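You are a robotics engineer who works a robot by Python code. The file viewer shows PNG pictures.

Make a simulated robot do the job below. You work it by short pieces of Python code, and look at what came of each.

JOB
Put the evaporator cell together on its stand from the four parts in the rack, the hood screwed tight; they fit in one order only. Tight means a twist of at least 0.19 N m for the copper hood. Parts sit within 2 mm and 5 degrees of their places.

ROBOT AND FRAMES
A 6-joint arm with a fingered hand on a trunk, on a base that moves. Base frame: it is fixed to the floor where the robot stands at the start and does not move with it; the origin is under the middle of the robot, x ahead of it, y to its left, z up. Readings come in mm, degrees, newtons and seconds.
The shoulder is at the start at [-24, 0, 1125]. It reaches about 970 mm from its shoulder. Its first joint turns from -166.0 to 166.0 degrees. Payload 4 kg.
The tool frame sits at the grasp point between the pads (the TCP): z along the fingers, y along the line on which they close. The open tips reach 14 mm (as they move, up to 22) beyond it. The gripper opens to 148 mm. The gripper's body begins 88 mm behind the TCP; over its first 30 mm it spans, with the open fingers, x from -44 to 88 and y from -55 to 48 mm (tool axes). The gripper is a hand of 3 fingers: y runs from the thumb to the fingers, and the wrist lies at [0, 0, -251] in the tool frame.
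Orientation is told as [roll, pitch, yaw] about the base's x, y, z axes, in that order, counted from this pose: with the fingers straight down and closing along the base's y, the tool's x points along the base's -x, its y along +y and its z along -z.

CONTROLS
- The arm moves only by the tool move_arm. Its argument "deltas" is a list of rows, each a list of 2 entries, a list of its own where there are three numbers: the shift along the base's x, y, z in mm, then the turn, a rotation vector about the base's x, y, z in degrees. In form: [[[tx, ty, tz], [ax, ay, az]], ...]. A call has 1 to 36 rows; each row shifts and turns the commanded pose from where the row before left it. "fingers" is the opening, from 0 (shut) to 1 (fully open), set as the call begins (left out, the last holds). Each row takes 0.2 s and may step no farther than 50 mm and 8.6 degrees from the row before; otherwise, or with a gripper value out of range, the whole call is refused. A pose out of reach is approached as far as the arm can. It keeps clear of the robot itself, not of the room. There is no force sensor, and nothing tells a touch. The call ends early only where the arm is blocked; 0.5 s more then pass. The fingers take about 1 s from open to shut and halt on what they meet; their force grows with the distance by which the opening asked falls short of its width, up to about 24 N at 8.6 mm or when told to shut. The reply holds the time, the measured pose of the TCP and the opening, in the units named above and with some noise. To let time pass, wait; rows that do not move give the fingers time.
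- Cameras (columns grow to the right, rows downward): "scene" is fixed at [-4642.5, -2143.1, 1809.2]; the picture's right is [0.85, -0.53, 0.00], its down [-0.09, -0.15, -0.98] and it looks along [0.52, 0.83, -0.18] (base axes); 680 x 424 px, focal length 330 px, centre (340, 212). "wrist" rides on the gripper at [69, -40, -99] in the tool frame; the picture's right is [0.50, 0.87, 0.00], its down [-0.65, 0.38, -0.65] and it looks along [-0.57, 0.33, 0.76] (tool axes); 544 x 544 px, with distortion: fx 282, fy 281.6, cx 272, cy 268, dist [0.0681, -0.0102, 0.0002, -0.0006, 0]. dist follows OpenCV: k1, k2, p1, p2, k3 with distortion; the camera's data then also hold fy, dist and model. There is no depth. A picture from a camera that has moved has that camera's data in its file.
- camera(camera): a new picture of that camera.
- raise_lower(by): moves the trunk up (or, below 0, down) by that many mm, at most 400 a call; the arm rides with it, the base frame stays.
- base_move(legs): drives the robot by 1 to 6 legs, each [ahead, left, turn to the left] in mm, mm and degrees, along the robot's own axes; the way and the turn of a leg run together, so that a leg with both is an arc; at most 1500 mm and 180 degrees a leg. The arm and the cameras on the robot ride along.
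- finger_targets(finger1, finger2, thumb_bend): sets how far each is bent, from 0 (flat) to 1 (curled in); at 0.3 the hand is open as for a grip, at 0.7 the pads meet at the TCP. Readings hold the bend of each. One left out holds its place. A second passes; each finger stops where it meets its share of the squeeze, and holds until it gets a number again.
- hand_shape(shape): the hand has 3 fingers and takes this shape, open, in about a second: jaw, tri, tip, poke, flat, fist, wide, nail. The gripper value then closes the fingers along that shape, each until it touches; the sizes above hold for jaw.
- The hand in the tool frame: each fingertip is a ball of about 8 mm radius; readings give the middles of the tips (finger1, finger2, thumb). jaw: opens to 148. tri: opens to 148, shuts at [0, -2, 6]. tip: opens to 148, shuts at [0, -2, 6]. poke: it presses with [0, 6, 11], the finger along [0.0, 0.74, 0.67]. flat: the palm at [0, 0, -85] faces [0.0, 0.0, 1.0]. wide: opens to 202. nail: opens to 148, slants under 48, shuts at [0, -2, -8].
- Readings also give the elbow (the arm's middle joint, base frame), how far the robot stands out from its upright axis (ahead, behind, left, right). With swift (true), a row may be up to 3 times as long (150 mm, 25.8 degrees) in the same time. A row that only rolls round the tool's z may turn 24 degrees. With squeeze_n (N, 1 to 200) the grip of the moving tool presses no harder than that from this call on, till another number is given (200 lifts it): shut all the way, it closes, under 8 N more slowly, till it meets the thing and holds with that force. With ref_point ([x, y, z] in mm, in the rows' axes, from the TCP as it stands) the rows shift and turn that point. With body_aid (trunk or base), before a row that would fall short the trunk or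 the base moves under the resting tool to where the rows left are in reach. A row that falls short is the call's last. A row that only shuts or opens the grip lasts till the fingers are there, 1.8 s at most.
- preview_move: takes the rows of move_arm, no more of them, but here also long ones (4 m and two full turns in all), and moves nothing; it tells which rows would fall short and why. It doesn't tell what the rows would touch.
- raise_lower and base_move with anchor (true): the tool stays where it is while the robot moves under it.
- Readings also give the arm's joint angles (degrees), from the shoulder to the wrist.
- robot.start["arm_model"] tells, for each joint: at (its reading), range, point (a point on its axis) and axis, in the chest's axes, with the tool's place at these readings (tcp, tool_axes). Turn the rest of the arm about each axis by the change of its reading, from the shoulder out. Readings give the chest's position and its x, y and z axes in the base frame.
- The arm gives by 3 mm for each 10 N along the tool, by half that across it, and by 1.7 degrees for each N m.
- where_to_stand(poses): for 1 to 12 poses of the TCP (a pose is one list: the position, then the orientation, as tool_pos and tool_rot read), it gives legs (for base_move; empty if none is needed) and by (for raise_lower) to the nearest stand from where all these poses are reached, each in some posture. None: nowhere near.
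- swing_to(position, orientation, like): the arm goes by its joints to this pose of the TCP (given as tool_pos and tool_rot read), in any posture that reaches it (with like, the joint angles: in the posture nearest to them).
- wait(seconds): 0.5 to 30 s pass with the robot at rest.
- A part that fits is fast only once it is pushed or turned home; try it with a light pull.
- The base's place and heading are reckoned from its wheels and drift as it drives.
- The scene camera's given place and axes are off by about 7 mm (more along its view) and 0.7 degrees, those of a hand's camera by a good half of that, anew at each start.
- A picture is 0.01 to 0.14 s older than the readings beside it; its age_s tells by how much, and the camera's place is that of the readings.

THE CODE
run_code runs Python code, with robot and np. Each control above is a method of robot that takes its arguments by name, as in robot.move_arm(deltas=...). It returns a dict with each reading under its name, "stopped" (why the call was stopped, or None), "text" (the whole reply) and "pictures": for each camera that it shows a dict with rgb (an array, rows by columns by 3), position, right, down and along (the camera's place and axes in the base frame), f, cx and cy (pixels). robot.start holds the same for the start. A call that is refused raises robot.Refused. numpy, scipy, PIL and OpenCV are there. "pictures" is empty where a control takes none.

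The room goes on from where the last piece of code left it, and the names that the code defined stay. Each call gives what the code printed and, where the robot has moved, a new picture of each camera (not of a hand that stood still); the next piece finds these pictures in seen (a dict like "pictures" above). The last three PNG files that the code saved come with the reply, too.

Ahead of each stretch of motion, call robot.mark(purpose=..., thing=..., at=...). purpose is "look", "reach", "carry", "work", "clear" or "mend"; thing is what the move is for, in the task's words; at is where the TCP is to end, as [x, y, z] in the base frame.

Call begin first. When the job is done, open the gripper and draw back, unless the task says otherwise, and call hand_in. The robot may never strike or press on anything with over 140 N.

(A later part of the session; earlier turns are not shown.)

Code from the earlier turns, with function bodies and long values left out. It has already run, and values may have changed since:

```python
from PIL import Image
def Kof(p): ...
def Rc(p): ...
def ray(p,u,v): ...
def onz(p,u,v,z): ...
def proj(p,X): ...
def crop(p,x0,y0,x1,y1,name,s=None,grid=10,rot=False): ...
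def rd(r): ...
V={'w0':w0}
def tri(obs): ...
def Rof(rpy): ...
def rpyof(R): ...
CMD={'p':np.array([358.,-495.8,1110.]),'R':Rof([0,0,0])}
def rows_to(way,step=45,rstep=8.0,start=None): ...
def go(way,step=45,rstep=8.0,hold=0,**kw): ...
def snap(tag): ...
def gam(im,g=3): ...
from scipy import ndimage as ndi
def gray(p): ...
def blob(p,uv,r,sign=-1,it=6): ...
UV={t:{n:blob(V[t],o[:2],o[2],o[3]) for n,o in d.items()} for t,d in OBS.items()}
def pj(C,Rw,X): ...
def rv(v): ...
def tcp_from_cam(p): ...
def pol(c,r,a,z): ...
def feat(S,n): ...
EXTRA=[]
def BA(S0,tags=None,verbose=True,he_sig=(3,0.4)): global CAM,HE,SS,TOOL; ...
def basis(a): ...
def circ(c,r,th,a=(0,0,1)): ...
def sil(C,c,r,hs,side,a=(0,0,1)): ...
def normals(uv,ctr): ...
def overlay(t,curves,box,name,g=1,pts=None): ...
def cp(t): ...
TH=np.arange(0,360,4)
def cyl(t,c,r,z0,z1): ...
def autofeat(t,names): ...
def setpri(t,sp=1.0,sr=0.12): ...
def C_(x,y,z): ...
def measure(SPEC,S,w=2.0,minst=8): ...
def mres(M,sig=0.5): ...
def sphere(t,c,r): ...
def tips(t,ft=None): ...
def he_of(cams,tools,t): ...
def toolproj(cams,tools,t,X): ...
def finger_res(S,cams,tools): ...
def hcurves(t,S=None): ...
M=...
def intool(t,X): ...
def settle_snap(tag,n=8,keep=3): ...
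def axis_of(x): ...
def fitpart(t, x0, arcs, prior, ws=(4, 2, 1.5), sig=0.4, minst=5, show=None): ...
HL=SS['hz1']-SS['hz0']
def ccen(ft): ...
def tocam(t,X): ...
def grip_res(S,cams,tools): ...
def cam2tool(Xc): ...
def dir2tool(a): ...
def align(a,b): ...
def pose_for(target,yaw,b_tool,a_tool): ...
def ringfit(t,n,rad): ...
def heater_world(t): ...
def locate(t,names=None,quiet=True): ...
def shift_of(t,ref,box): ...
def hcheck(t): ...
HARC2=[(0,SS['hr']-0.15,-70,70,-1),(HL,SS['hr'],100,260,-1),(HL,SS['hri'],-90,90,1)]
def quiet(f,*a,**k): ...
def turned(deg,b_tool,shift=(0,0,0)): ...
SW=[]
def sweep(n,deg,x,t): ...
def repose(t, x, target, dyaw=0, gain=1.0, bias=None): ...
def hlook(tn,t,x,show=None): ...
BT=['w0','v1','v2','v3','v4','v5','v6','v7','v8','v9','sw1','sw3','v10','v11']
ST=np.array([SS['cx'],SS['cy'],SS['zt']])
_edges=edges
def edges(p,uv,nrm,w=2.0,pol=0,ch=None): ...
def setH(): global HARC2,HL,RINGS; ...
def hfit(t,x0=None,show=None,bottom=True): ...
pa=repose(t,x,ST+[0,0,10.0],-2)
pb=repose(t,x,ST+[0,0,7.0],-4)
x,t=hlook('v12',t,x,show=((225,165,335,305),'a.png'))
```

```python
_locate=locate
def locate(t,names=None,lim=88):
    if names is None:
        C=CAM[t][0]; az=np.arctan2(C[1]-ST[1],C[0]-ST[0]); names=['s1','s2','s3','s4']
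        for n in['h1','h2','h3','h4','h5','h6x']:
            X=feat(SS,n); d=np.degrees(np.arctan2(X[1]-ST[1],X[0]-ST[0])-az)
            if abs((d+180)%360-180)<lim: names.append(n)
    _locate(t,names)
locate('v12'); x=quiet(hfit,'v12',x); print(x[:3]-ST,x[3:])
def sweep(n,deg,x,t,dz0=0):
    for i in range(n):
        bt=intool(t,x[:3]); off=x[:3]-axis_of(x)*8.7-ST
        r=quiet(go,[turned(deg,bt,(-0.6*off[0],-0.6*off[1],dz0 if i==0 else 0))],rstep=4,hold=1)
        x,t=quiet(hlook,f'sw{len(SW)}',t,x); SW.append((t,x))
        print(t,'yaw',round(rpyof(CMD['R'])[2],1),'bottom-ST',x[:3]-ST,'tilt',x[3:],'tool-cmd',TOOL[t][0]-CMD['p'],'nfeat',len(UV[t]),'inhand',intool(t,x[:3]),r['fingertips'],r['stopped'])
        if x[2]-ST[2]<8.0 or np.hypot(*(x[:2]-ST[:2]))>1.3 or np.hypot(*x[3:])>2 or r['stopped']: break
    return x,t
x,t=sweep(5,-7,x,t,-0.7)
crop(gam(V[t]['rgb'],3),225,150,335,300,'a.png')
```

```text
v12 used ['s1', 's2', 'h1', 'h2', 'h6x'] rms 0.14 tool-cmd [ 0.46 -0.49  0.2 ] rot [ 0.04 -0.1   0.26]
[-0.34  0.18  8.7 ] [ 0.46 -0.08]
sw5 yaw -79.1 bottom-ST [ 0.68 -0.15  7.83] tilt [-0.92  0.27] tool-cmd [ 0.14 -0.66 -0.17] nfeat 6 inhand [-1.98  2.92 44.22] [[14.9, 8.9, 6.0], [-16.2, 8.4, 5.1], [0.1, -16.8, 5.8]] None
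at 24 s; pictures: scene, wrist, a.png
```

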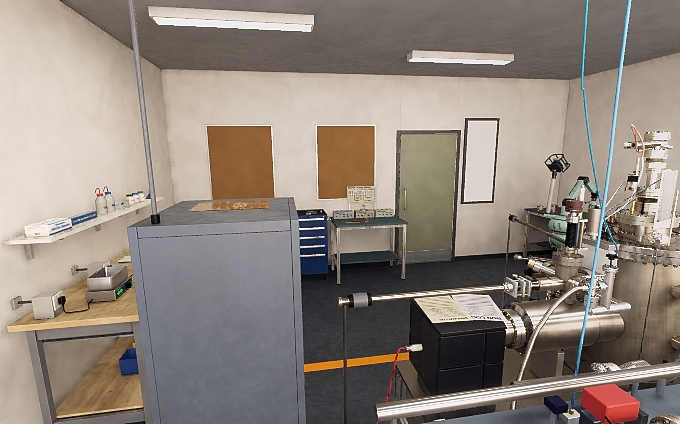

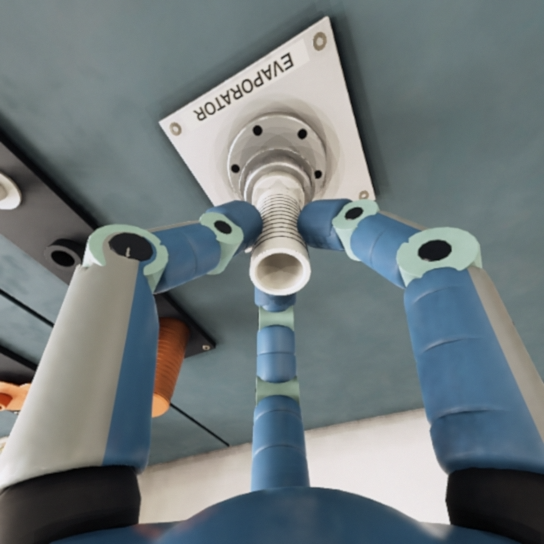

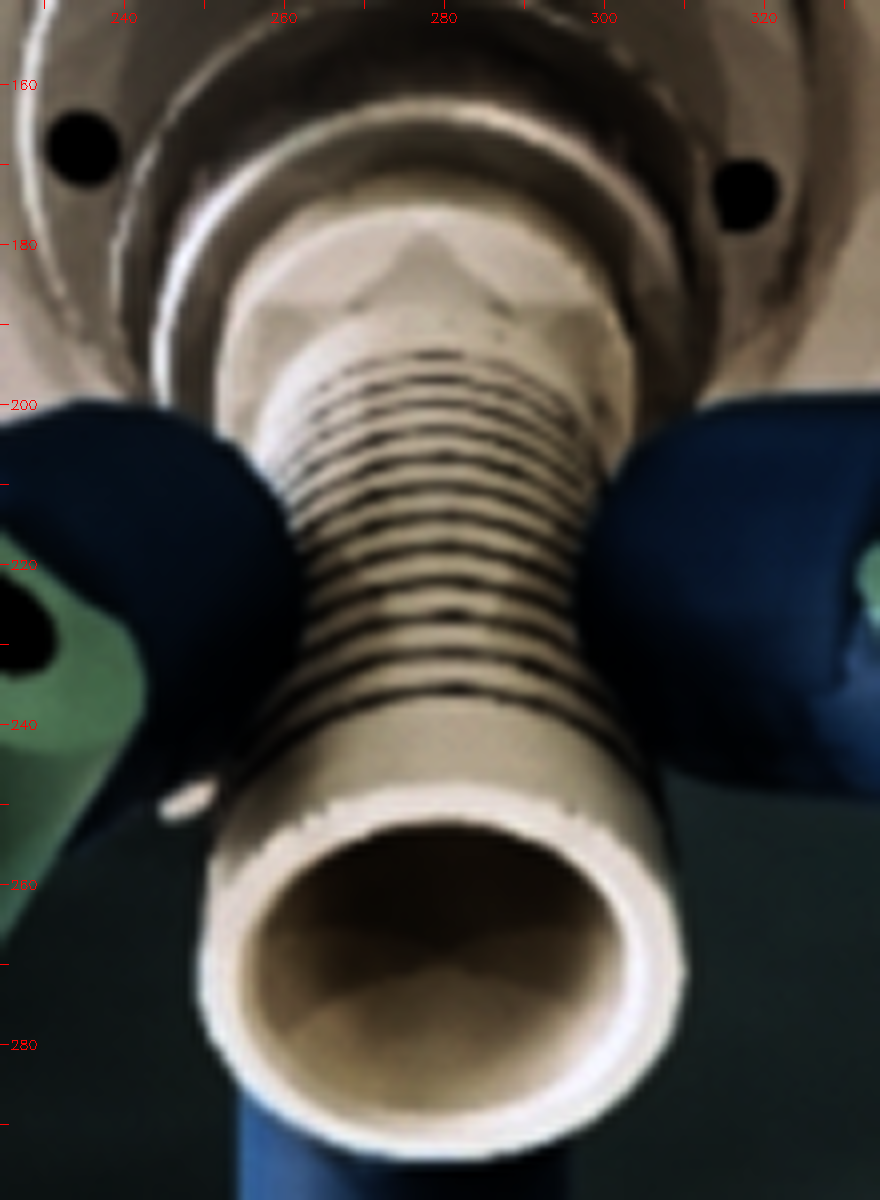

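```python
bt=intool(t,x[:3])
r=go([turned(-3,bt,(-0.2,0.1,-2))],hold=2)
x,t=hlook('v13',t,x,show=((225,165,335,305),'a.png'))
```

```text
{'stopped': None, 'time': 25.1, 'tool_pos': [604.5, -189.4, 970.3], 'tool_rot': [-1.6, 2.4, -82.0], 'grip_width': 20.4, 'bend': [0.65, 0.65, 0.65], 'fingertips': [[15.8, 8.0, 6.5], [-16.2, 9.2, 5.0], [0.1, -16.8, 5.8]], 'joint angles': [7.6, 28.0, 0.0, 93.3, 3.6, 53.5, -18.0], 'robot x, y, heading': [100.1, -129.4, -0.3]}
  cmd [ 603.11 -189.28  969.45] [ -1.86   2.46 -82.05] err [ 1.39 -0.12  0.85]
v13 used ['s1', 's2', 's4', 'h1', 'h2', 'h6x'] rms 0.15 tool-cmd [ 0.17 -0.89  0.26] rot [-0.04 -0.15  0.11]
v13 fit [ 605.08 -189.78  926.05   -0.97    0.56] sd [0.11 0.11 0.18 0.12 0.12] res [(20, 0.03, 0.22), (22, 0.17, 0.23), (10, -0.07, 0.1), (11, -0.03, 0.24), (10, 0.01, 0.16), (8, 0.05, 0.07), (6, 0.07, 0.15), (14, -0.12, 0.26), (16, -0.15, 0.31)]
   bottom-ST [ 0.73 -0.03  6.93] tilt [-0.97  0.56] in tool [-1.7   3.15 43.55] [ 3.09 -2.59]
at 25 s; pictures: scene, wrist, a.png
```

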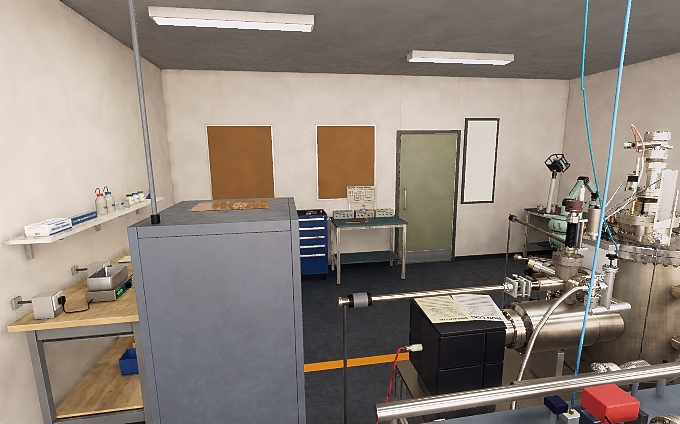

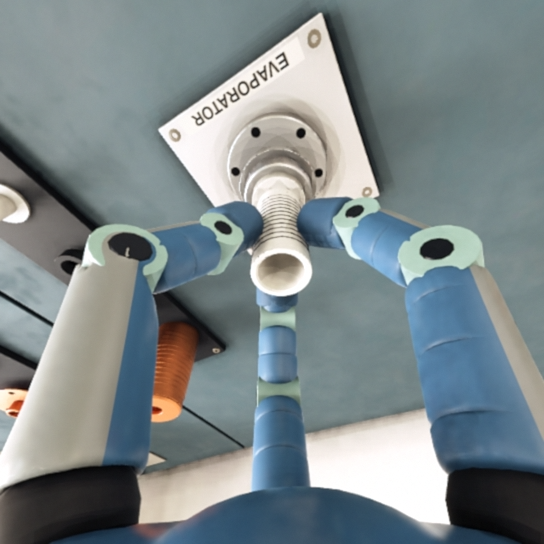

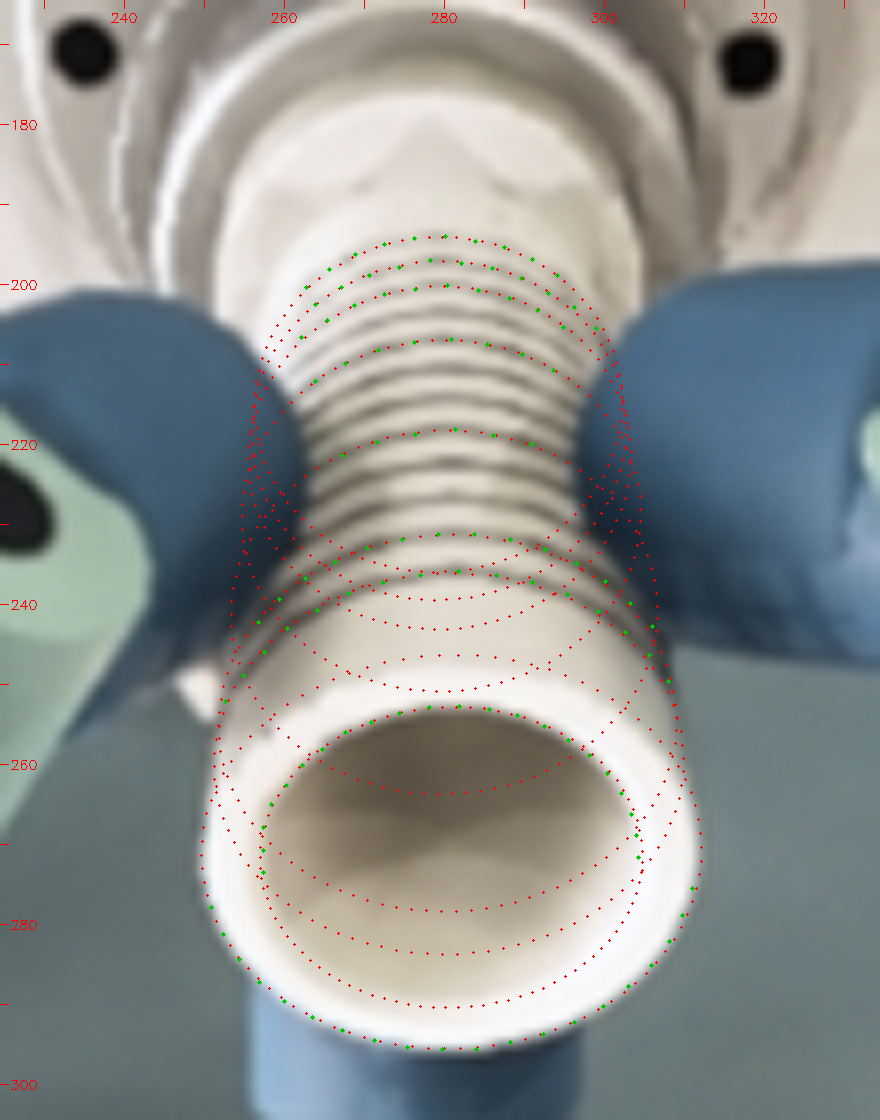

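```python
r=go([(CMD['p']+[0.5,-0.3,-4],None,2)],hold=2,fingers=0,squeeze_n=10)
x,t=hlook('v14',t,x,show=((225,165,335,305),'a.png'))
```

```text
{'stopped': None, 'time': 26.2, 'tool_pos': [603.5, -189.9, 968.4], 'tool_rot': [-1.6, 2.4, -81.9], 'grip_width': 20.7, 'bend': [0.65, 0.65, 0.65], 'fingertips': [[15.0, 7.8, 5.2], [-16.2, 9.2, 5.0], [-0.1, -15.9, 5.3]], 'joint angles': [7.7, 28.2, 0.0, 93.4, 3.6, 53.1, -18.0], 'robot x, y, heading': [100.1, -129.4, -0.3]}
  cmd [ 603.61 -189.58  965.45] [ -1.86   2.46 -82.05] err [-0.11 -0.32  2.95]
v14 used ['s1', 's2', 's4', 'h1', 'h2', 'h6x'] rms 0.16 tool-cmd [-0.33 -0.87  1.93] rot [-0.03 -0.17  0.14]
v14 fit [ 605.09 -189.99  924.56   -0.59    0.03] sd [0.11 0.1  0.17 0.12 0.12] res [(20, 0.02, 0.2), (22, 0.13, 0.23), (10, -0.14, 0.13), (11, -0.02, 0.27), (11, -0.04, 0.29), (8, 0.11, 0.12), (6, 0.06, 0.14), (15, -0.09, 0.28), (16, -0.16, 0.31)]
   bottom-ST [ 0.73 -0.23  5.43] tilt [-0.59  0.03] in tool [-1.6   3.12 42.72] [ 2.53 -2.28]
at 26 s; pictures: scene, wrist, a.png
```

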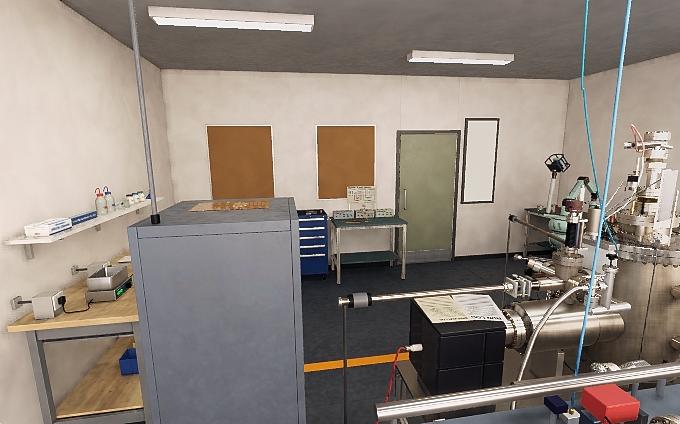

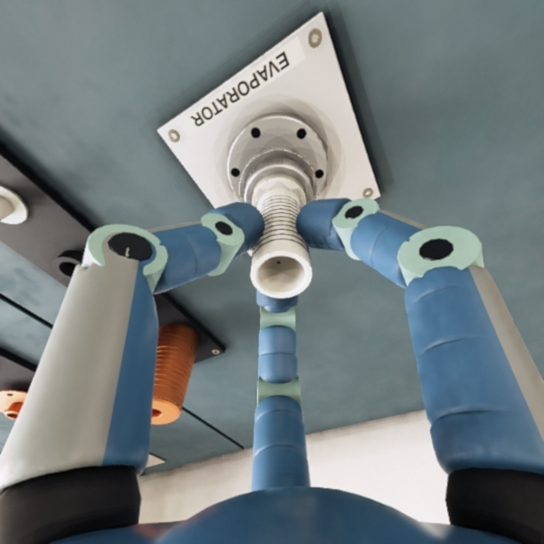

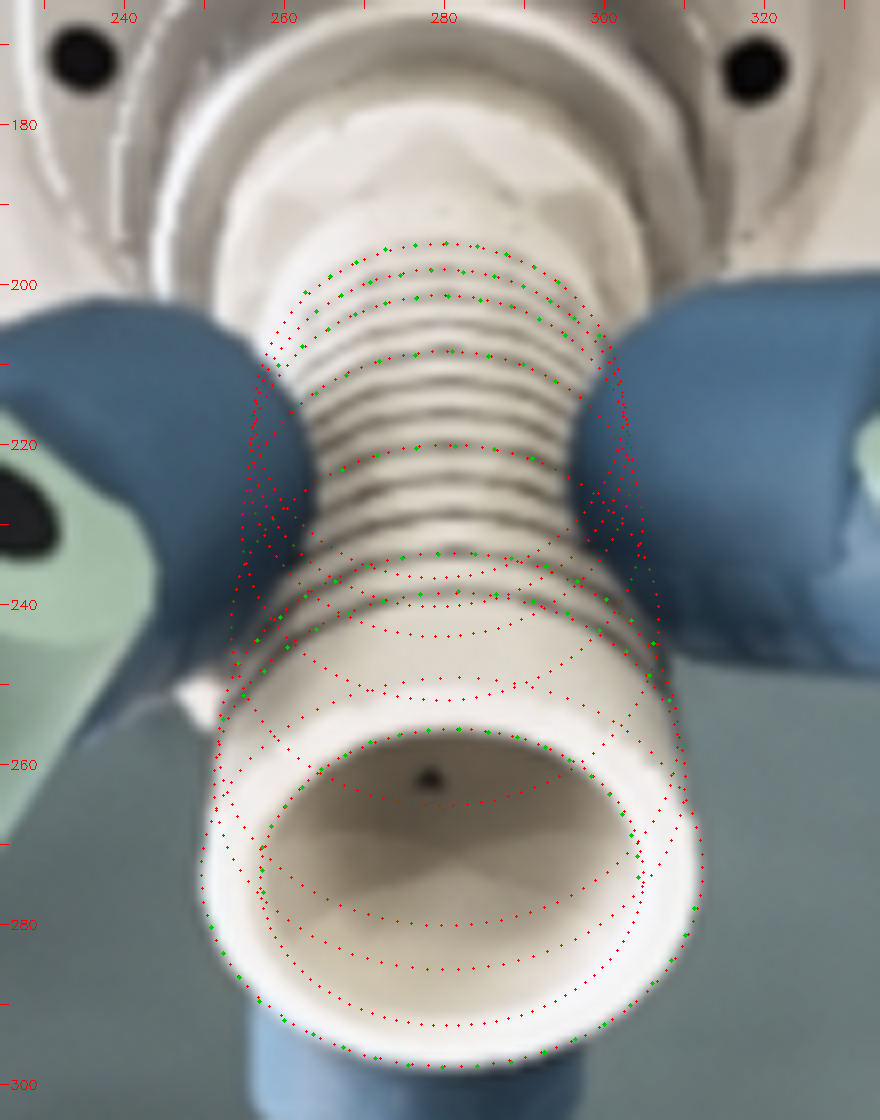

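```python
r=go([(CMD['p']+[0.4,0,-7.5],None,1.9)],hold=2,fingers=0,squeeze_n=13)
def hlook(tn,t,x,show=None,stay=False):
    bt=intool(t,x[:3]); quiet(settle_snap,tn,6,2); locate(tn)
    g=TOOL[tn][0]+TOOL[tn][1]@bt; a=TOOL[tn][1]@TOOL[t][1].T@axis_of(x)
    return hfit(tn,x if stay else [*g,a[0]*57.3,a[1]*57.3],show=show),tn
x,t=hlook('v15',t,x,show=((225,165,335,315),'a.png'))
```

```text
{'stopped': None, 'time': 27.5, 'tool_pos': [604.6, -190.7, 961.1], 'tool_rot': [-1.5, 2.4, -81.8], 'grip_width': 21.1, 'bend': [0.65, 0.65, 0.65], 'fingertips': [[15.0, 7.8, 5.2], [-15.4, 8.8, 4.7], [-0.1, -15.9, 5.3]], 'joint angles': [7.6, 28.8, 0.0, 93.6, 3.7, 52.3, -18.1], 'robot x, y, heading': [100.1, -129.4, -0.3]}
  cmd [ 604.01 -189.58  957.95] [ -1.86   2.46 -82.05] err [ 0.59 -1.12  3.15]
v15 used ['s2', 'h1', 'h2', 'h6x'] rms 0.14 tool-cmd [-0.33 -0.8   2.88] rot [-0.02 -0.23  0.13]
v15 fit [ 605.21 -189.84  918.71    0.2     0.12] sd [0.11 0.1  0.17 0.12 0.12] res [(20, 0.03, 0.23), (22, 0.19, 0.25), (10, -0.09, 0.11), (11, -0.03, 0.29), (11, -0.06, 0.29), (8, 0.13, 0.12), (6, -0.01, 0.12), (15, -0.1, 0.23), (16, -0.15, 0.31)]
   bottom-ST [ 0.85 -0.09 -0.41] tilt [0.2  0.12] in tool [-1.46  2.79 42.03] [ 2.5  -1.41]
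at 28 s; pictures: scene, wrist, a.png
```

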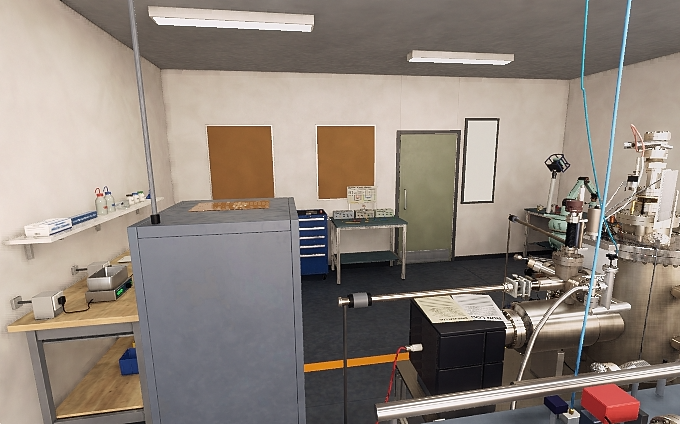

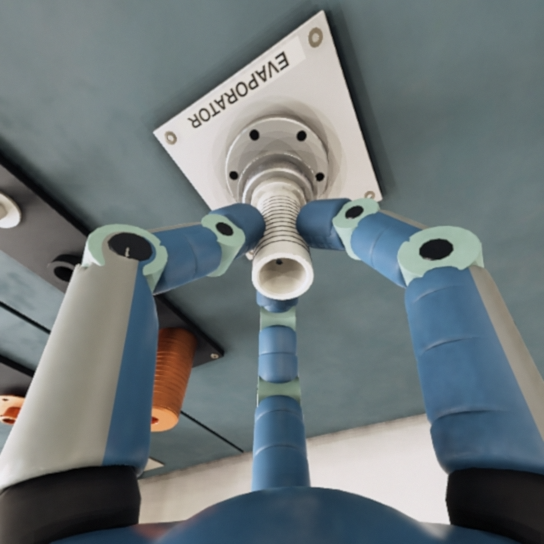

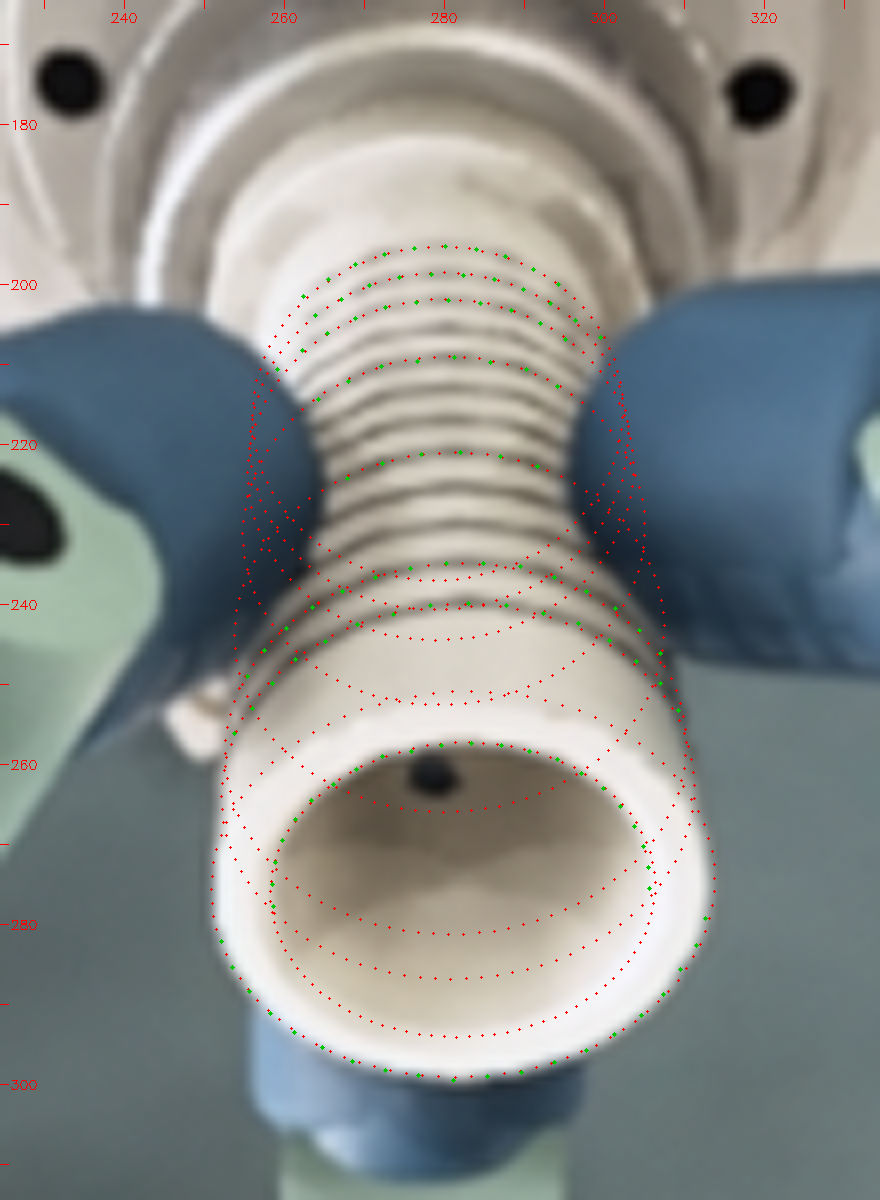

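```python
r=go([(CMD['p']+[0,0,-1.8],None)],hold=2)
x,t=hlook('v16',t,x,stay=True)
```

```text
{'stopped': None, 'time': 28.2, 'tool_pos': [604.8, -190.5, 960.7], 'tool_rot': [-1.5, 2.4, -81.8], 'grip_width': 21.1, 'bend': [0.66, 0.65, 0.65], 'fingertips': [[15.0, 7.8, 5.2], [-15.6, 9.0, 5.2], [-0.1, -15.9, 5.3]], 'joint angles': [7.6, 28.9, 0.0, 93.5, 3.6, 52.2, -18.0], 'robot x, y, heading': [100.1, -129.4, -0.3]}
  cmd [ 604.01 -189.58  956.15] [ -1.86   2.46 -82.05] err [ 0.79 -0.92  4.55]
v16 used ['s2', 'h1', 'h2', 'h6x'] rms 0.14 tool-cmd [-0.14 -0.6   4.26] rot [-0.03 -0.24  0.15]
v16 fit [ 605.2  -189.8   918.73    0.14    0.08] sd [0.11 0.1  0.17 0.12 0.12] res [(20, 0.02, 0.22), (22, 0.14, 0.21), (10, -0.1, 0.1), (11, -0.01, 0.23), (11, -0.04, 0.26), (8, 0.12, 0.12), (6, 0.04, 0.1), (15, -0.1, 0.28), (16, -0.15, 0.3)]
   bottom-ST [ 0.85 -0.04 -0.39] tilt [0.14 0.08] in tool [-1.55  2.56 41.59] [ 2.45 -1.48]
at 28 s; pictures: scene, wrist
```

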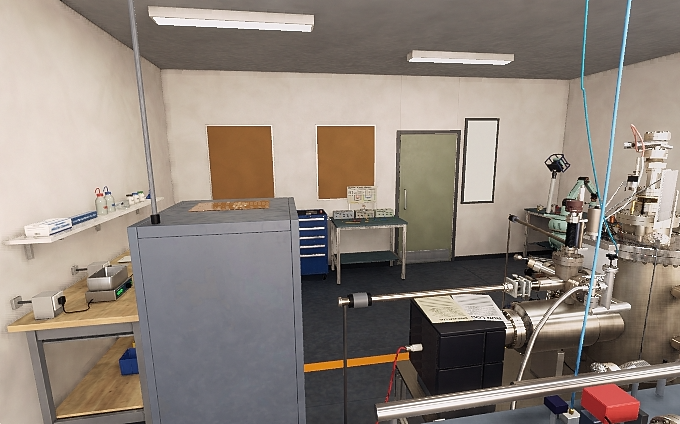

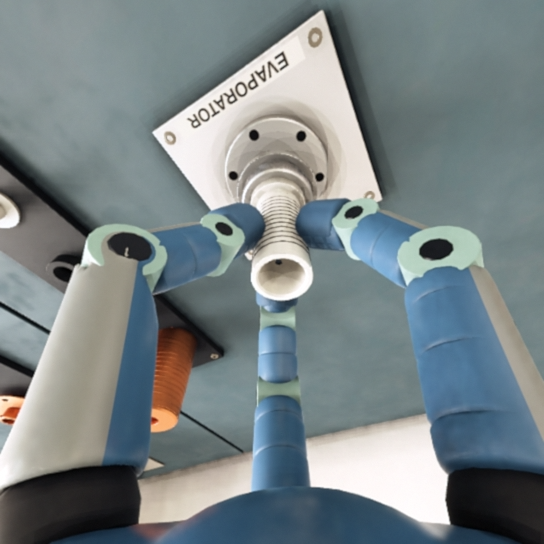

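```python
robot.mark(purpose='clear',thing='heater',at=[604,-190,1005])
p=CMD['p'].copy()
r=go([(p+[0,0,4],None),(p+[0,0,8],None),([604.3,-189.7,1003],Rof([0,0,-84]),22)],fingers=0.38,squeeze_n=200)
robot.mark(purpose='reach',thing='shield',at=[574.5,-396.3,912])
r=go([([590,-290,1003],[0,0,-96]),([574.3,-396,962],[0,0,-105.6])],hold=1)
settle_snap('v17')
Image.fromarray(V['v17']['rgb']).resize((1300,1300),Image.LANCZOS).save('a.png')
```

```text
{'stopped': None, 'time': 29.5, 'tool_pos': [605.2, -188.8, 1003.2], 'tool_rot': [0.1, 0.0, -83.8], 'grip_width': 57.1, 'bend': [0.55, 0.55, 0.55], 'fingertips': [[31.4, 17.9, 4.2], [-31.1, 17.8, 6.5], [-0.8, -36.4, 5.9]], 'joint angles': [6.8, 24.1, 0.0, 94.0, 1.3, 54.2, -13.6], 'robot x, y, heading': [100.1, -129.4, -0.3]}
  cmd [ 604.3 -189.7 1003. ] [  0.   0. -84.] err [0.9 0.9 0.2]
{'stopped': None, 'time': 31.4, 'tool_pos': [575.7, -397.1, 964.0], 'tool_rot': [-0.1, -0.3, -105.6], 'grip_width': 56.7, 'bend': [0.55, 0.55, 0.55], 'fingertips': [[31.4, 17.9, 4.2], [-30.9, 18.1, 6.3], [-0.8, -36.4, 5.9]], 'joint angles': [28.8, 32.9, 0.0, 87.1, 4.3, 53.5, -15.6], 'robot x, y, heading': [100.1, -129.3, -0.3]}
  cmd [ 574.3 -396.   962. ] [   0.     0.  -105.6] err [ 1.4 -1.1  2. ]
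  cam [ 555.3 -321.1 1061.1] tcp from cam [ 575.27 -398.32  962.1 ]
at 31 s; pictures: scene, wrist, a.png
```

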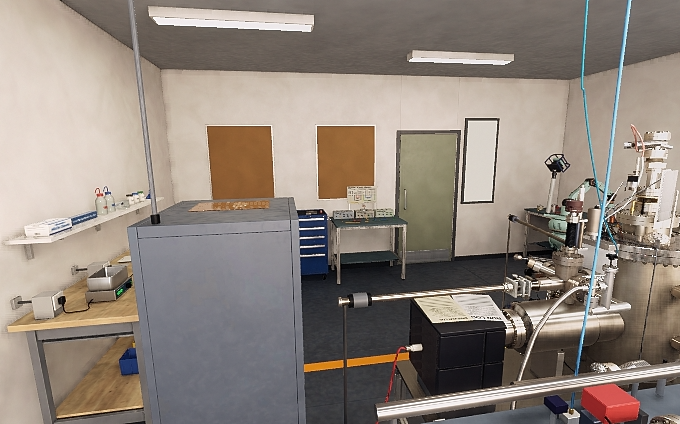

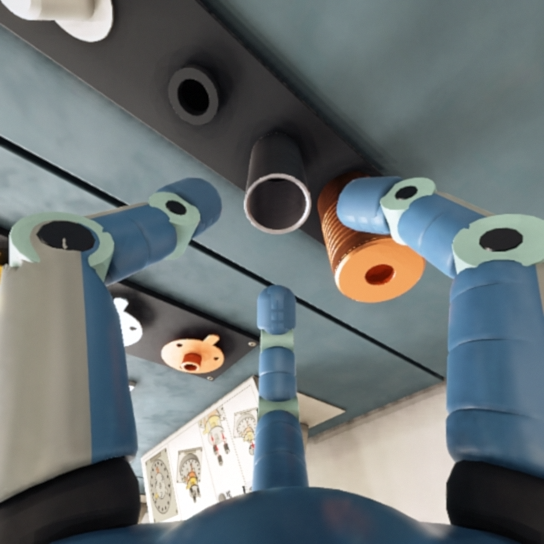

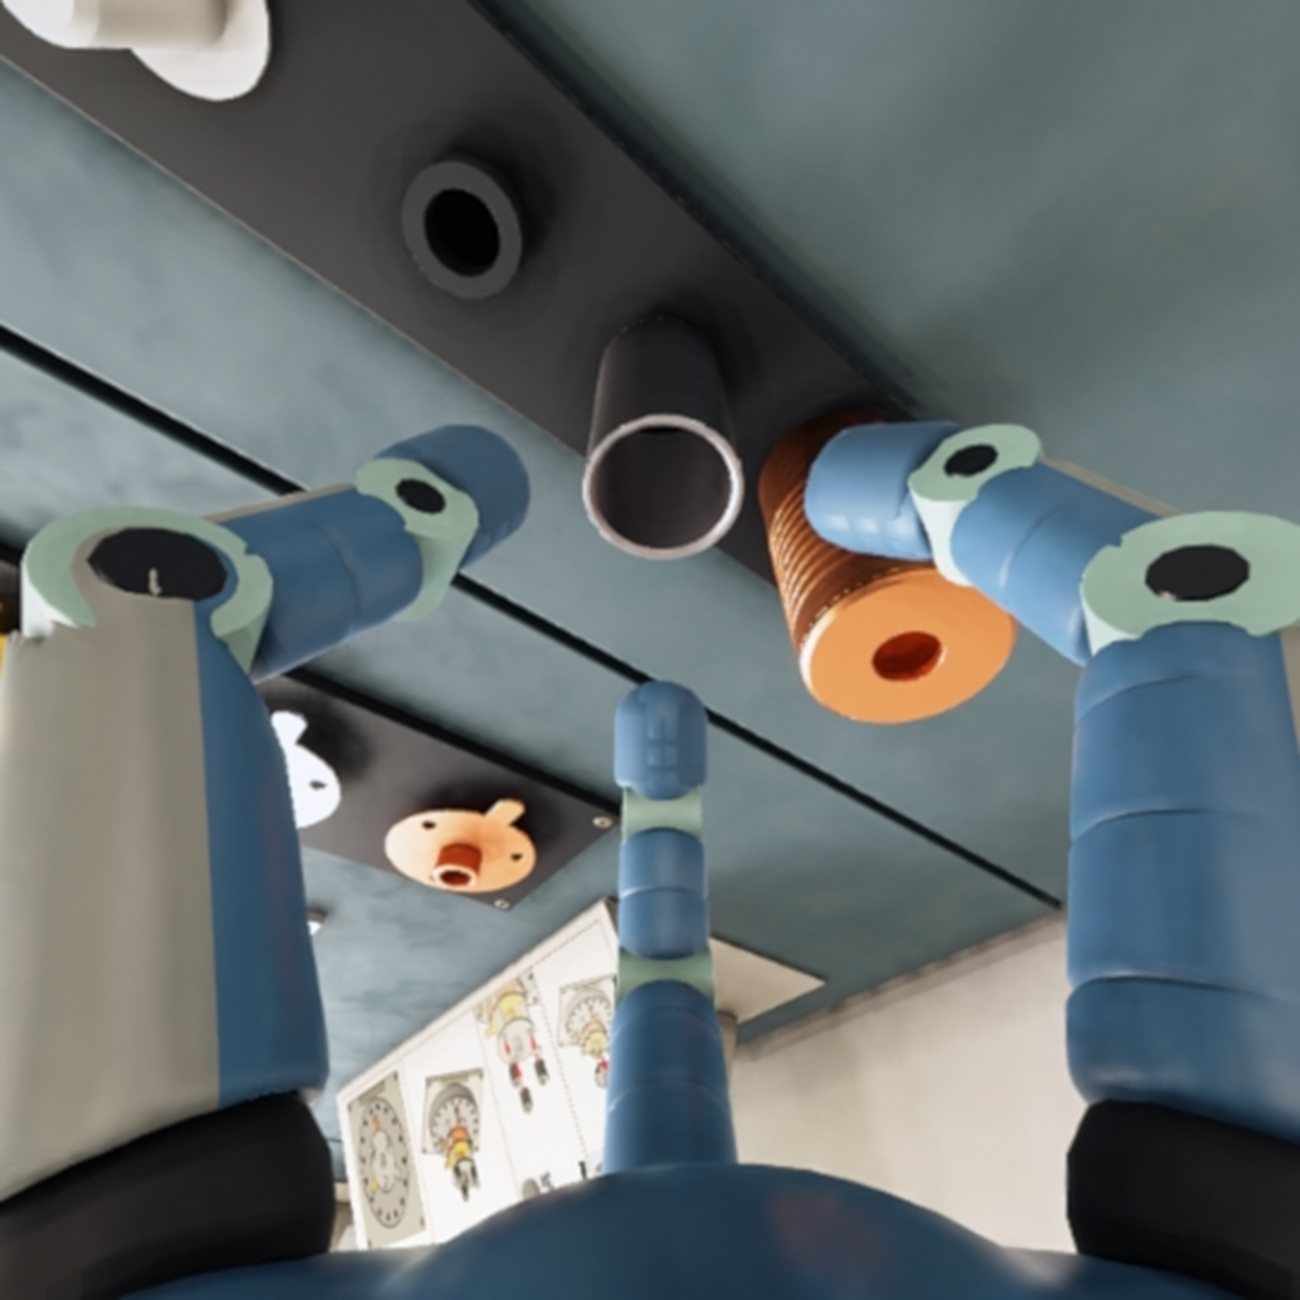

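```python
BT+=['v12','v17']
SPEC17=[('v17',C_('gx','gy','gz1'),'gr',(-170,170),1),('v17',C_('gx','gy','gz1'),'gR',(-170,170),-1),('v17',C_('ox','oy','oz1'),'oR',(90,260),-1),('v17',C_('ox','oy','oz1'),'orr',(-170,170),1)]
overlay('v17',[circ(sp[1](SS),SS[sp[2]],TH) for sp in SPEC17],(220,110,440,330),'a.png')
for w in (4,1.5):
    M17=measure(SPEC17,SS,w); EXTRA[:]=[mres(M),mres(M17),finger_res,grip_res]; s=BA(dict(SS),tags=BT,verbose=w<2)
print([ (m[0],m[2],len(m[3]),round(float(np.sqrt(np.mean(mres([m],1)(SS,CAM,TOOL)**2))),2)) for m in M17 if len(m[3])])
overlay('v17',[circ(sp[1](SS),SS[sp[2]],TH) for sp in SPEC17]+[circ((SS['gx'],SS['gy'],SS['kz0']),SS['gR'],TH)],(220,110,440,330),'b.png',g=0.6)
print(intool('v17',[SS['gx'],SS['gy'],SS['gz1']]))
```

```text
cost 145.2884378108792 899
cx=604.36±0.46, cy=-189.81±0.42, phi=-22.50±0.13, sa=52.06±0.14, zs=857.73±1.94, rb=29.50±0.07, zf=870.22±1.93, d=6.04±0.09, zt=919.16±1.91, pphi=67.01±0.64, r1x=403.54±0.54, r1y=-354.74±0.59, r2x=424.96±0.47, r2y=-302.47±0.57, r3x=665.33±0.94, r3y=-462.94±0.53, zr=859.07±1.97, hx=518.64±0.51, hy=-371.12±0.43, hr=12.31±0.10, hri=9.43±0.08, hz0=868.33±1.99, hz1=926.33±1.94, kx=458.16±0.46, ky=-346.17±0.48, kR=17.24±0.07, kz0=858.21±1.98, kr=8.02±0.14, kz1=903.08±1.96, gx=574.59±0.59, gy=-396.24±0.41, gR=17.96±0.11, gr=15.45±0.09, gz1=924.22±1.94, ox=638.51±0.76, oy=-413.59±0.44, oR=23.57±0.16, oz1=942.53±1.94, orr=7.65±0.08, wr=15.67±0.11
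HE [-5.36 -0.77  1.88 -0.28  0.49 -0.16] [0.43 0.39 1.88 0.08 0.09 0.1 ]
w0 [ 258.8  -366.89 1113.14] [-0.27  0.27 -0.02] dev [ 0.6  -0.19  3.54 -0.27  0.22 -0.02]
v1 [ 357.54 -495.66 1110.78] [-0.03 -0.04  0.04] dev [-0.06 -0.06  0.38 -0.03 -0.04  0.04]
v2 [ 444.74 -370.46  985.41] [-0.15  0.19  0.  ] dev [-0.07  0.01  0.39 -0.04  0.07 -0.04]
v3 [ 604.27 -201.05  960.31] [ 0.16  0.24 40.07] dev [ 0.79  0.21  0.19 -0.02  0.24 -0.  ]
v4 [ 515.74 -371.24  962.06] [ 0.18 -0.15  7.51] dev [ 0.73  0.59  0.32  0.05 -0.02  0.  ]
v5 [ 515.28 -371.9   914.56] [ 0.07 -0.04  7.59] dev [-0.21 -0.45  0.   -0.    0.04 -0.01]
v6 [ 515.78 -373.15  914.44] [ 0.06 -0.16  7.6 ] dev [-0.25  0.45  0.16 -0.   -0.09 -0.01]
v7 [ 515.82 -374.86  990.04] [ 0.06 -0.13  7.57] dev [-0.33 -0.03 -0.26  0.01  0.01  0.03]
v8 [ 605.6  -191.66  978.29] [-0.59  1.78 24.86] dev [ 0.18  1.12 -0.03  0.03 -0.   -0.01]
v9 [ 604.44 -190.84  971.88] [-0.62  1.74 24.89] dev [ 0.07 -0.06  0.01  0.01 -0.01  0.02]
sw1 [ 604.66 -191.17  971.9 ] [-0.46  1.82  7.16] dev [-0.45 -0.43  0.06 -0.02  0.01  0.05]
sw3 [ 603.39 -191.94  971.65] [ -0.42   1.73 -10.99] dev [ 0.13 -0.73 -0.36 -0.   -0.01 -0.09]
v10 [ 602.77 -193.24  974.64] [ -0.62   1.71 -20.16] dev [-0.4  -0.05 -0.64  0.    0.01 -0.08]
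v11 [ 602.11 -191.53  974.17] [ -0.67   1.22 -68.  ] dev [ 0.2  -0.69 -0.66 -0.03 -0.01  0.  ]
v12 [ 603.57 -189.92  972.47] [ -1.75   2.48 -71.81] dev [ 0.1   0.25 -0.55 -0.01 -0.    0.04]
v17 [ 574.65 -397.5   963.2 ] [  -0.1    -0.16 -105.55] dev [-0.34 -0.03  0.6  -0.05  0.    0.03]
[('v17', 'gr', 14, 0.63), ('v17', 'gR', 14, 0.36), ('v17', 'oR', 14, 0.48), ('v17', 'orr', 14, 0.41)]
[ 1.31 -0.33 38.97]
at 31 s; pictures: a.png, b.png
```

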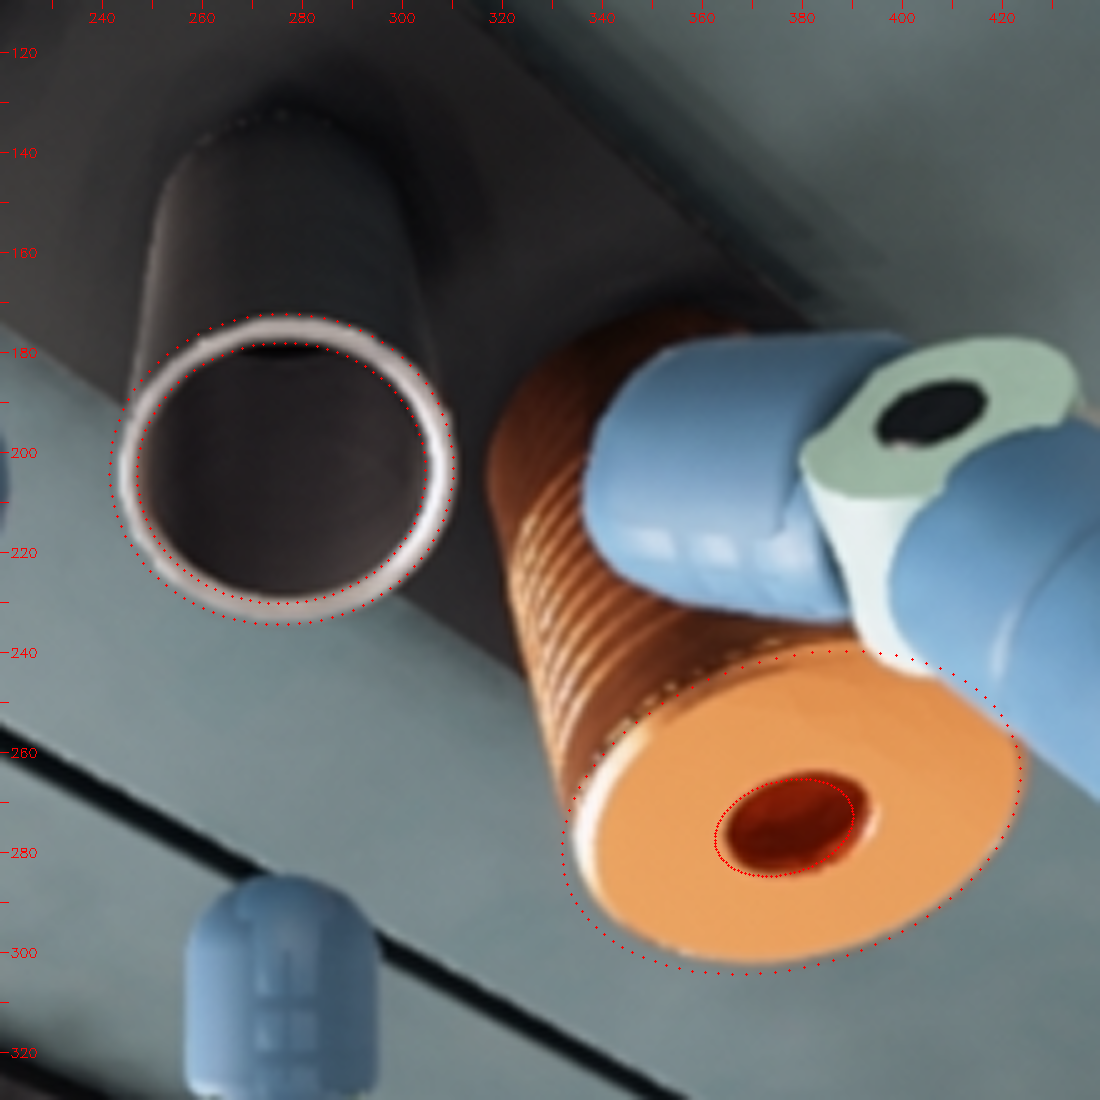

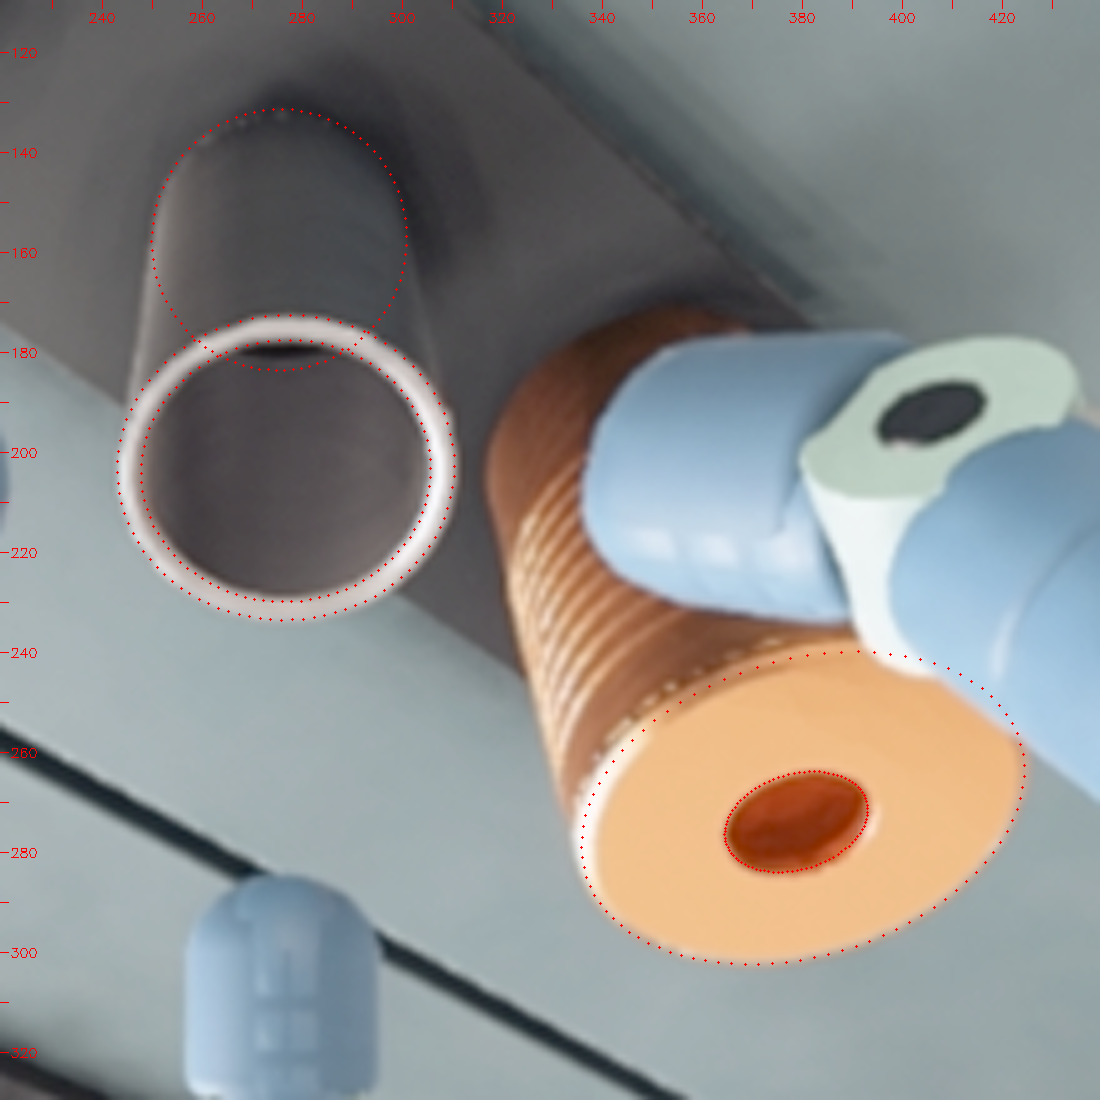

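```python
ST=np.array([SS['cx'],SS['cy'],SS['zt']])
d=TOOL['v17'][1]@np.array([1.3,-0.9,0]); d[2]=0; print(d)
p=CMD['p']+d
r=go([([p[0],p[1],935],None,27),([p[0],p[1],909],None,13)],hold=1,fingers=0.34)
settle_snap('v18')
GL=SS['gz1']-SS['kz0']
GARC=[(GL,SS['gR'],-175,175,-1),(GL,SS['gr'],-175,175,1)]
g0=[SS['gx'],SS['gy'],SS['kz0'],0,0]
xg=fitpart('v18',g0,GARC,lambda x:np.r_[(x[2]-g0[2])/1,x[3:]/0.05],show=((200,150,360,320),'a.png'))
print(intool('v18',xg[:3]+[0,0,45]),ccen(r['fingertips']))
```

```text
[-0.52  1.49  0.  ]
{'stopped': None, 'time': 32.9, 'tool_pos': [574.4, -396.7, 907.7], 'tool_rot': [-0.1, -0.3, -105.6], 'grip_width': 50.6, 'bend': [0.56, 0.56, 0.57], 'fingertips': [[29.0, 16.9, 5.9], [-29.2, 17.0, 5.6], [0.0, -33.5, 5.5]], 'joint angles': [28.4, 37.2, 0.0, 89.3, 4.6, 46.9, -15.7], 'robot x, y, heading': [100.1, -129.4, -0.3]}
  cmd [ 573.78 -394.51  909.  ] [   0.     0.  -105.6] err [ 0.62 -2.19 -1.3 ]
  cam [ 553.8 -317.1 1007.3] tcp from cam [ 573.77 -394.32  908.3 ]
v18 fit [ 575.91 -395.83  857.48    0.01   -0.  ] sd [0.09 0.17 0.18 0.05 0.05] res [(42, 0.01, 0.8), (43, -0.05, 0.53)]
[0.09 2.13 5.89] (array([-0.13,  0.12]), np.float64(33.61768244409454))
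at 33 s; pictures: scene, wrist, a.png
```

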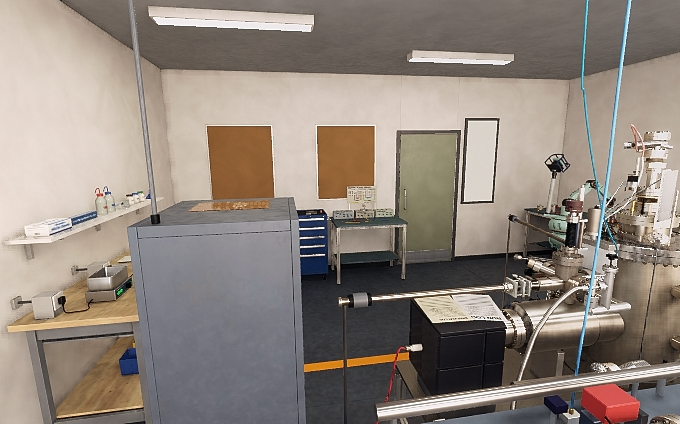

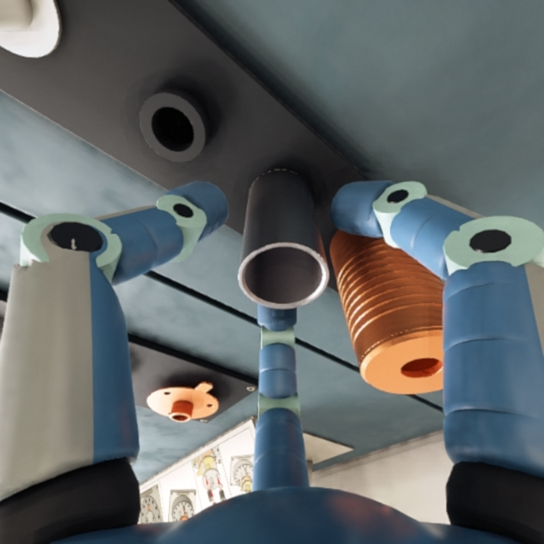

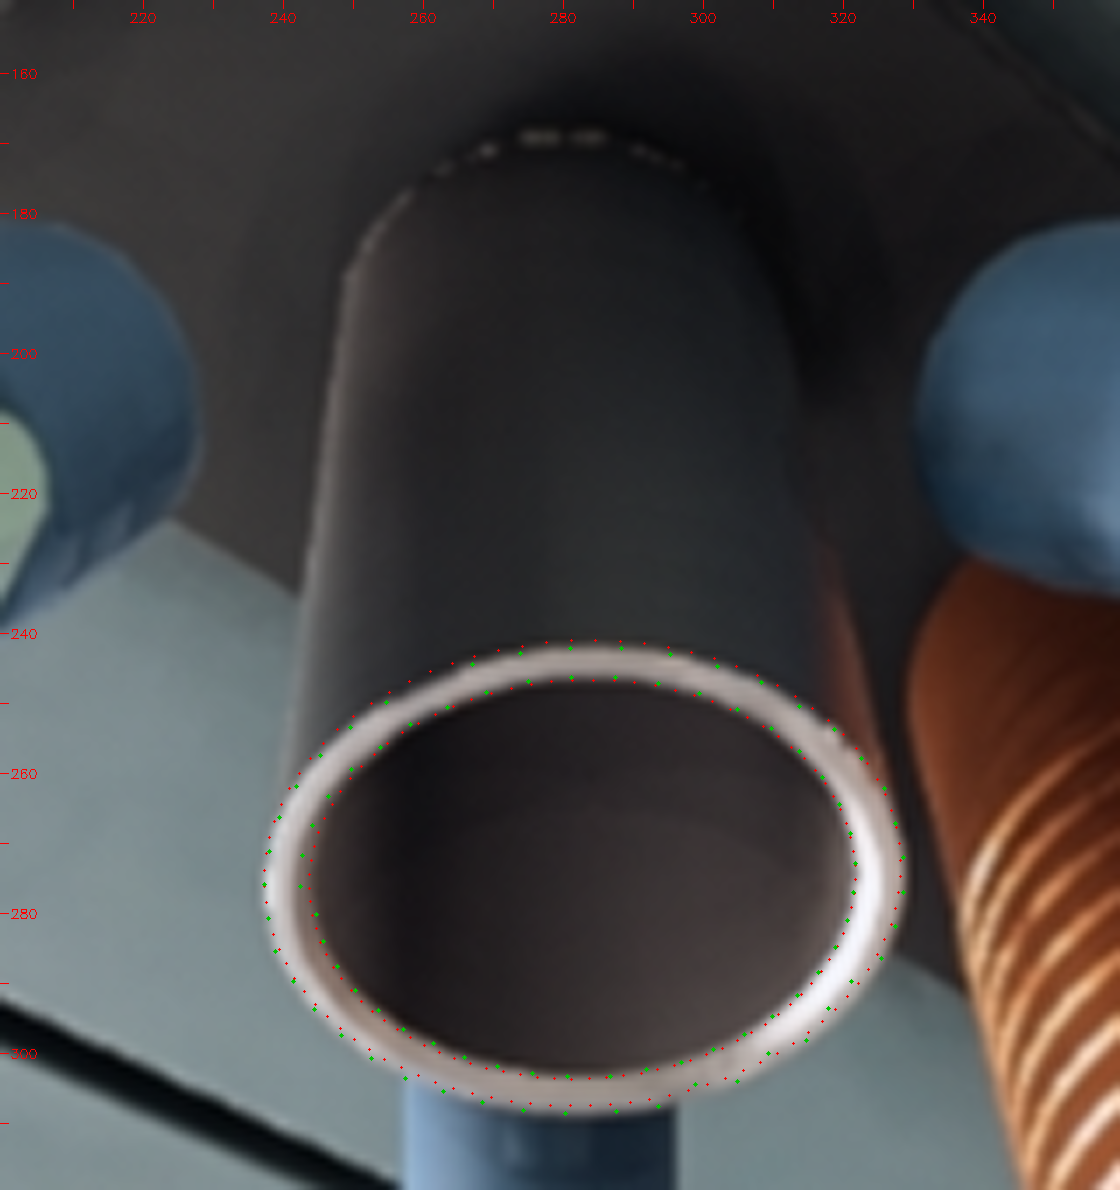

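```python
r=go([(CMD['p']+[1.4,-0.4,0],None)])
r=go([],hold=1,fingers=0,squeeze_n=7.5)
robot.mark(purpose='carry',thing='shield',at=[604,-190,962])
p=CMD['p'].copy()
r=go([(p+[0,0,12],None,6),(p+[0,2,70],None,30),([585,-300,1045],[0,0,-100]),([602,-205,1045],[0,0,-92]),([604.2,-189.8,1040],[0,0,-90])],hold=2,fingers=0,squeeze_n=9)
settle_snap('v19'); locate('v19')
crop(gam(V['v19']['rgb'],1),170,90,390,330,'a.png')
```

```text
{'stopped': None, 'time': 33.3, 'tool_pos': [575.3, -395.4, 909.2], 'tool_rot': [-0.1, -0.3, -105.6], 'grip_width': 50.6, 'bend': [0.56, 0.56, 0.57], 'fingertips': [[29.0, 16.9, 5.9], [-29.2, 17.0, 5.6], [0.0, -33.5, 5.5]], 'joint angles': [28.4, 37.4, 0.0, 89.0, 4.6, 47.1, -15.7], 'robot x, y, heading': [100.1, -129.4, -0.3]}
  cmd [ 575.18 -394.91  909.  ] [   0.     0.  -105.6] err [ 0.12 -0.49  0.2 ]
{'stopped': None, 'time': 34.6, 'tool_pos': [575.3, -395.2, 909.2], 'tool_rot': [-0.1, -0.3, -105.6], 'grip_width': 30.7, 'bend': [0.61, 0.61, 0.62], 'fingertips': [[21.0, 12.6, 6.0], [-21.6, 11.1, 6.1], [-0.1, -22.8, 6.6]], 'joint angles': [28.4, 37.4, 0.0, 89.1, 4.6, 47.1, -15.7], 'robot x, y, heading': [100.2, -129.4, -0.3]}
  cmd [ 575.18 -394.91  909.  ] [   0.     0.  -105.6] err [ 0.12 -0.29  0.2 ]
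{'stopped': None, 'time': 37.6, 'tool_pos': [605.3, -189.8, 1039.2], 'tool_rot': [0.2, 0.0, -90.1], 'grip_width': 30.1, 'bend': [0.62, 0.62, 0.62], 'fingertips': [[20.9, 12.2, 4.4], [-21.6, 11.1, 6.1], [0.4, -21.3, 5.9]], 'joint angles': [6.9, 21.6, 0.0, 91.5, 1.2, 59.1, -7.4], 'robot x, y, heading': [100.1, -129.4, -0.3]}
  cmd [ 604.2 -189.8 1040. ] [  0.   0. -90.] err [ 1.1  0.  -0.8]
  cam [ 564.6 -122.3 1138.1] tcp from cam [ 604.6 -191.3 1039.1]
v19 used ['s1', 's2', 's4', 'h2', 'h5', 'h6x'] rms 0.15 tool-cmd [ 0.56 -0.31 -0.97] rot [ 0.02 -0.12 -0.04]
at 38 s; pictures: scene, wrist, a.png
```

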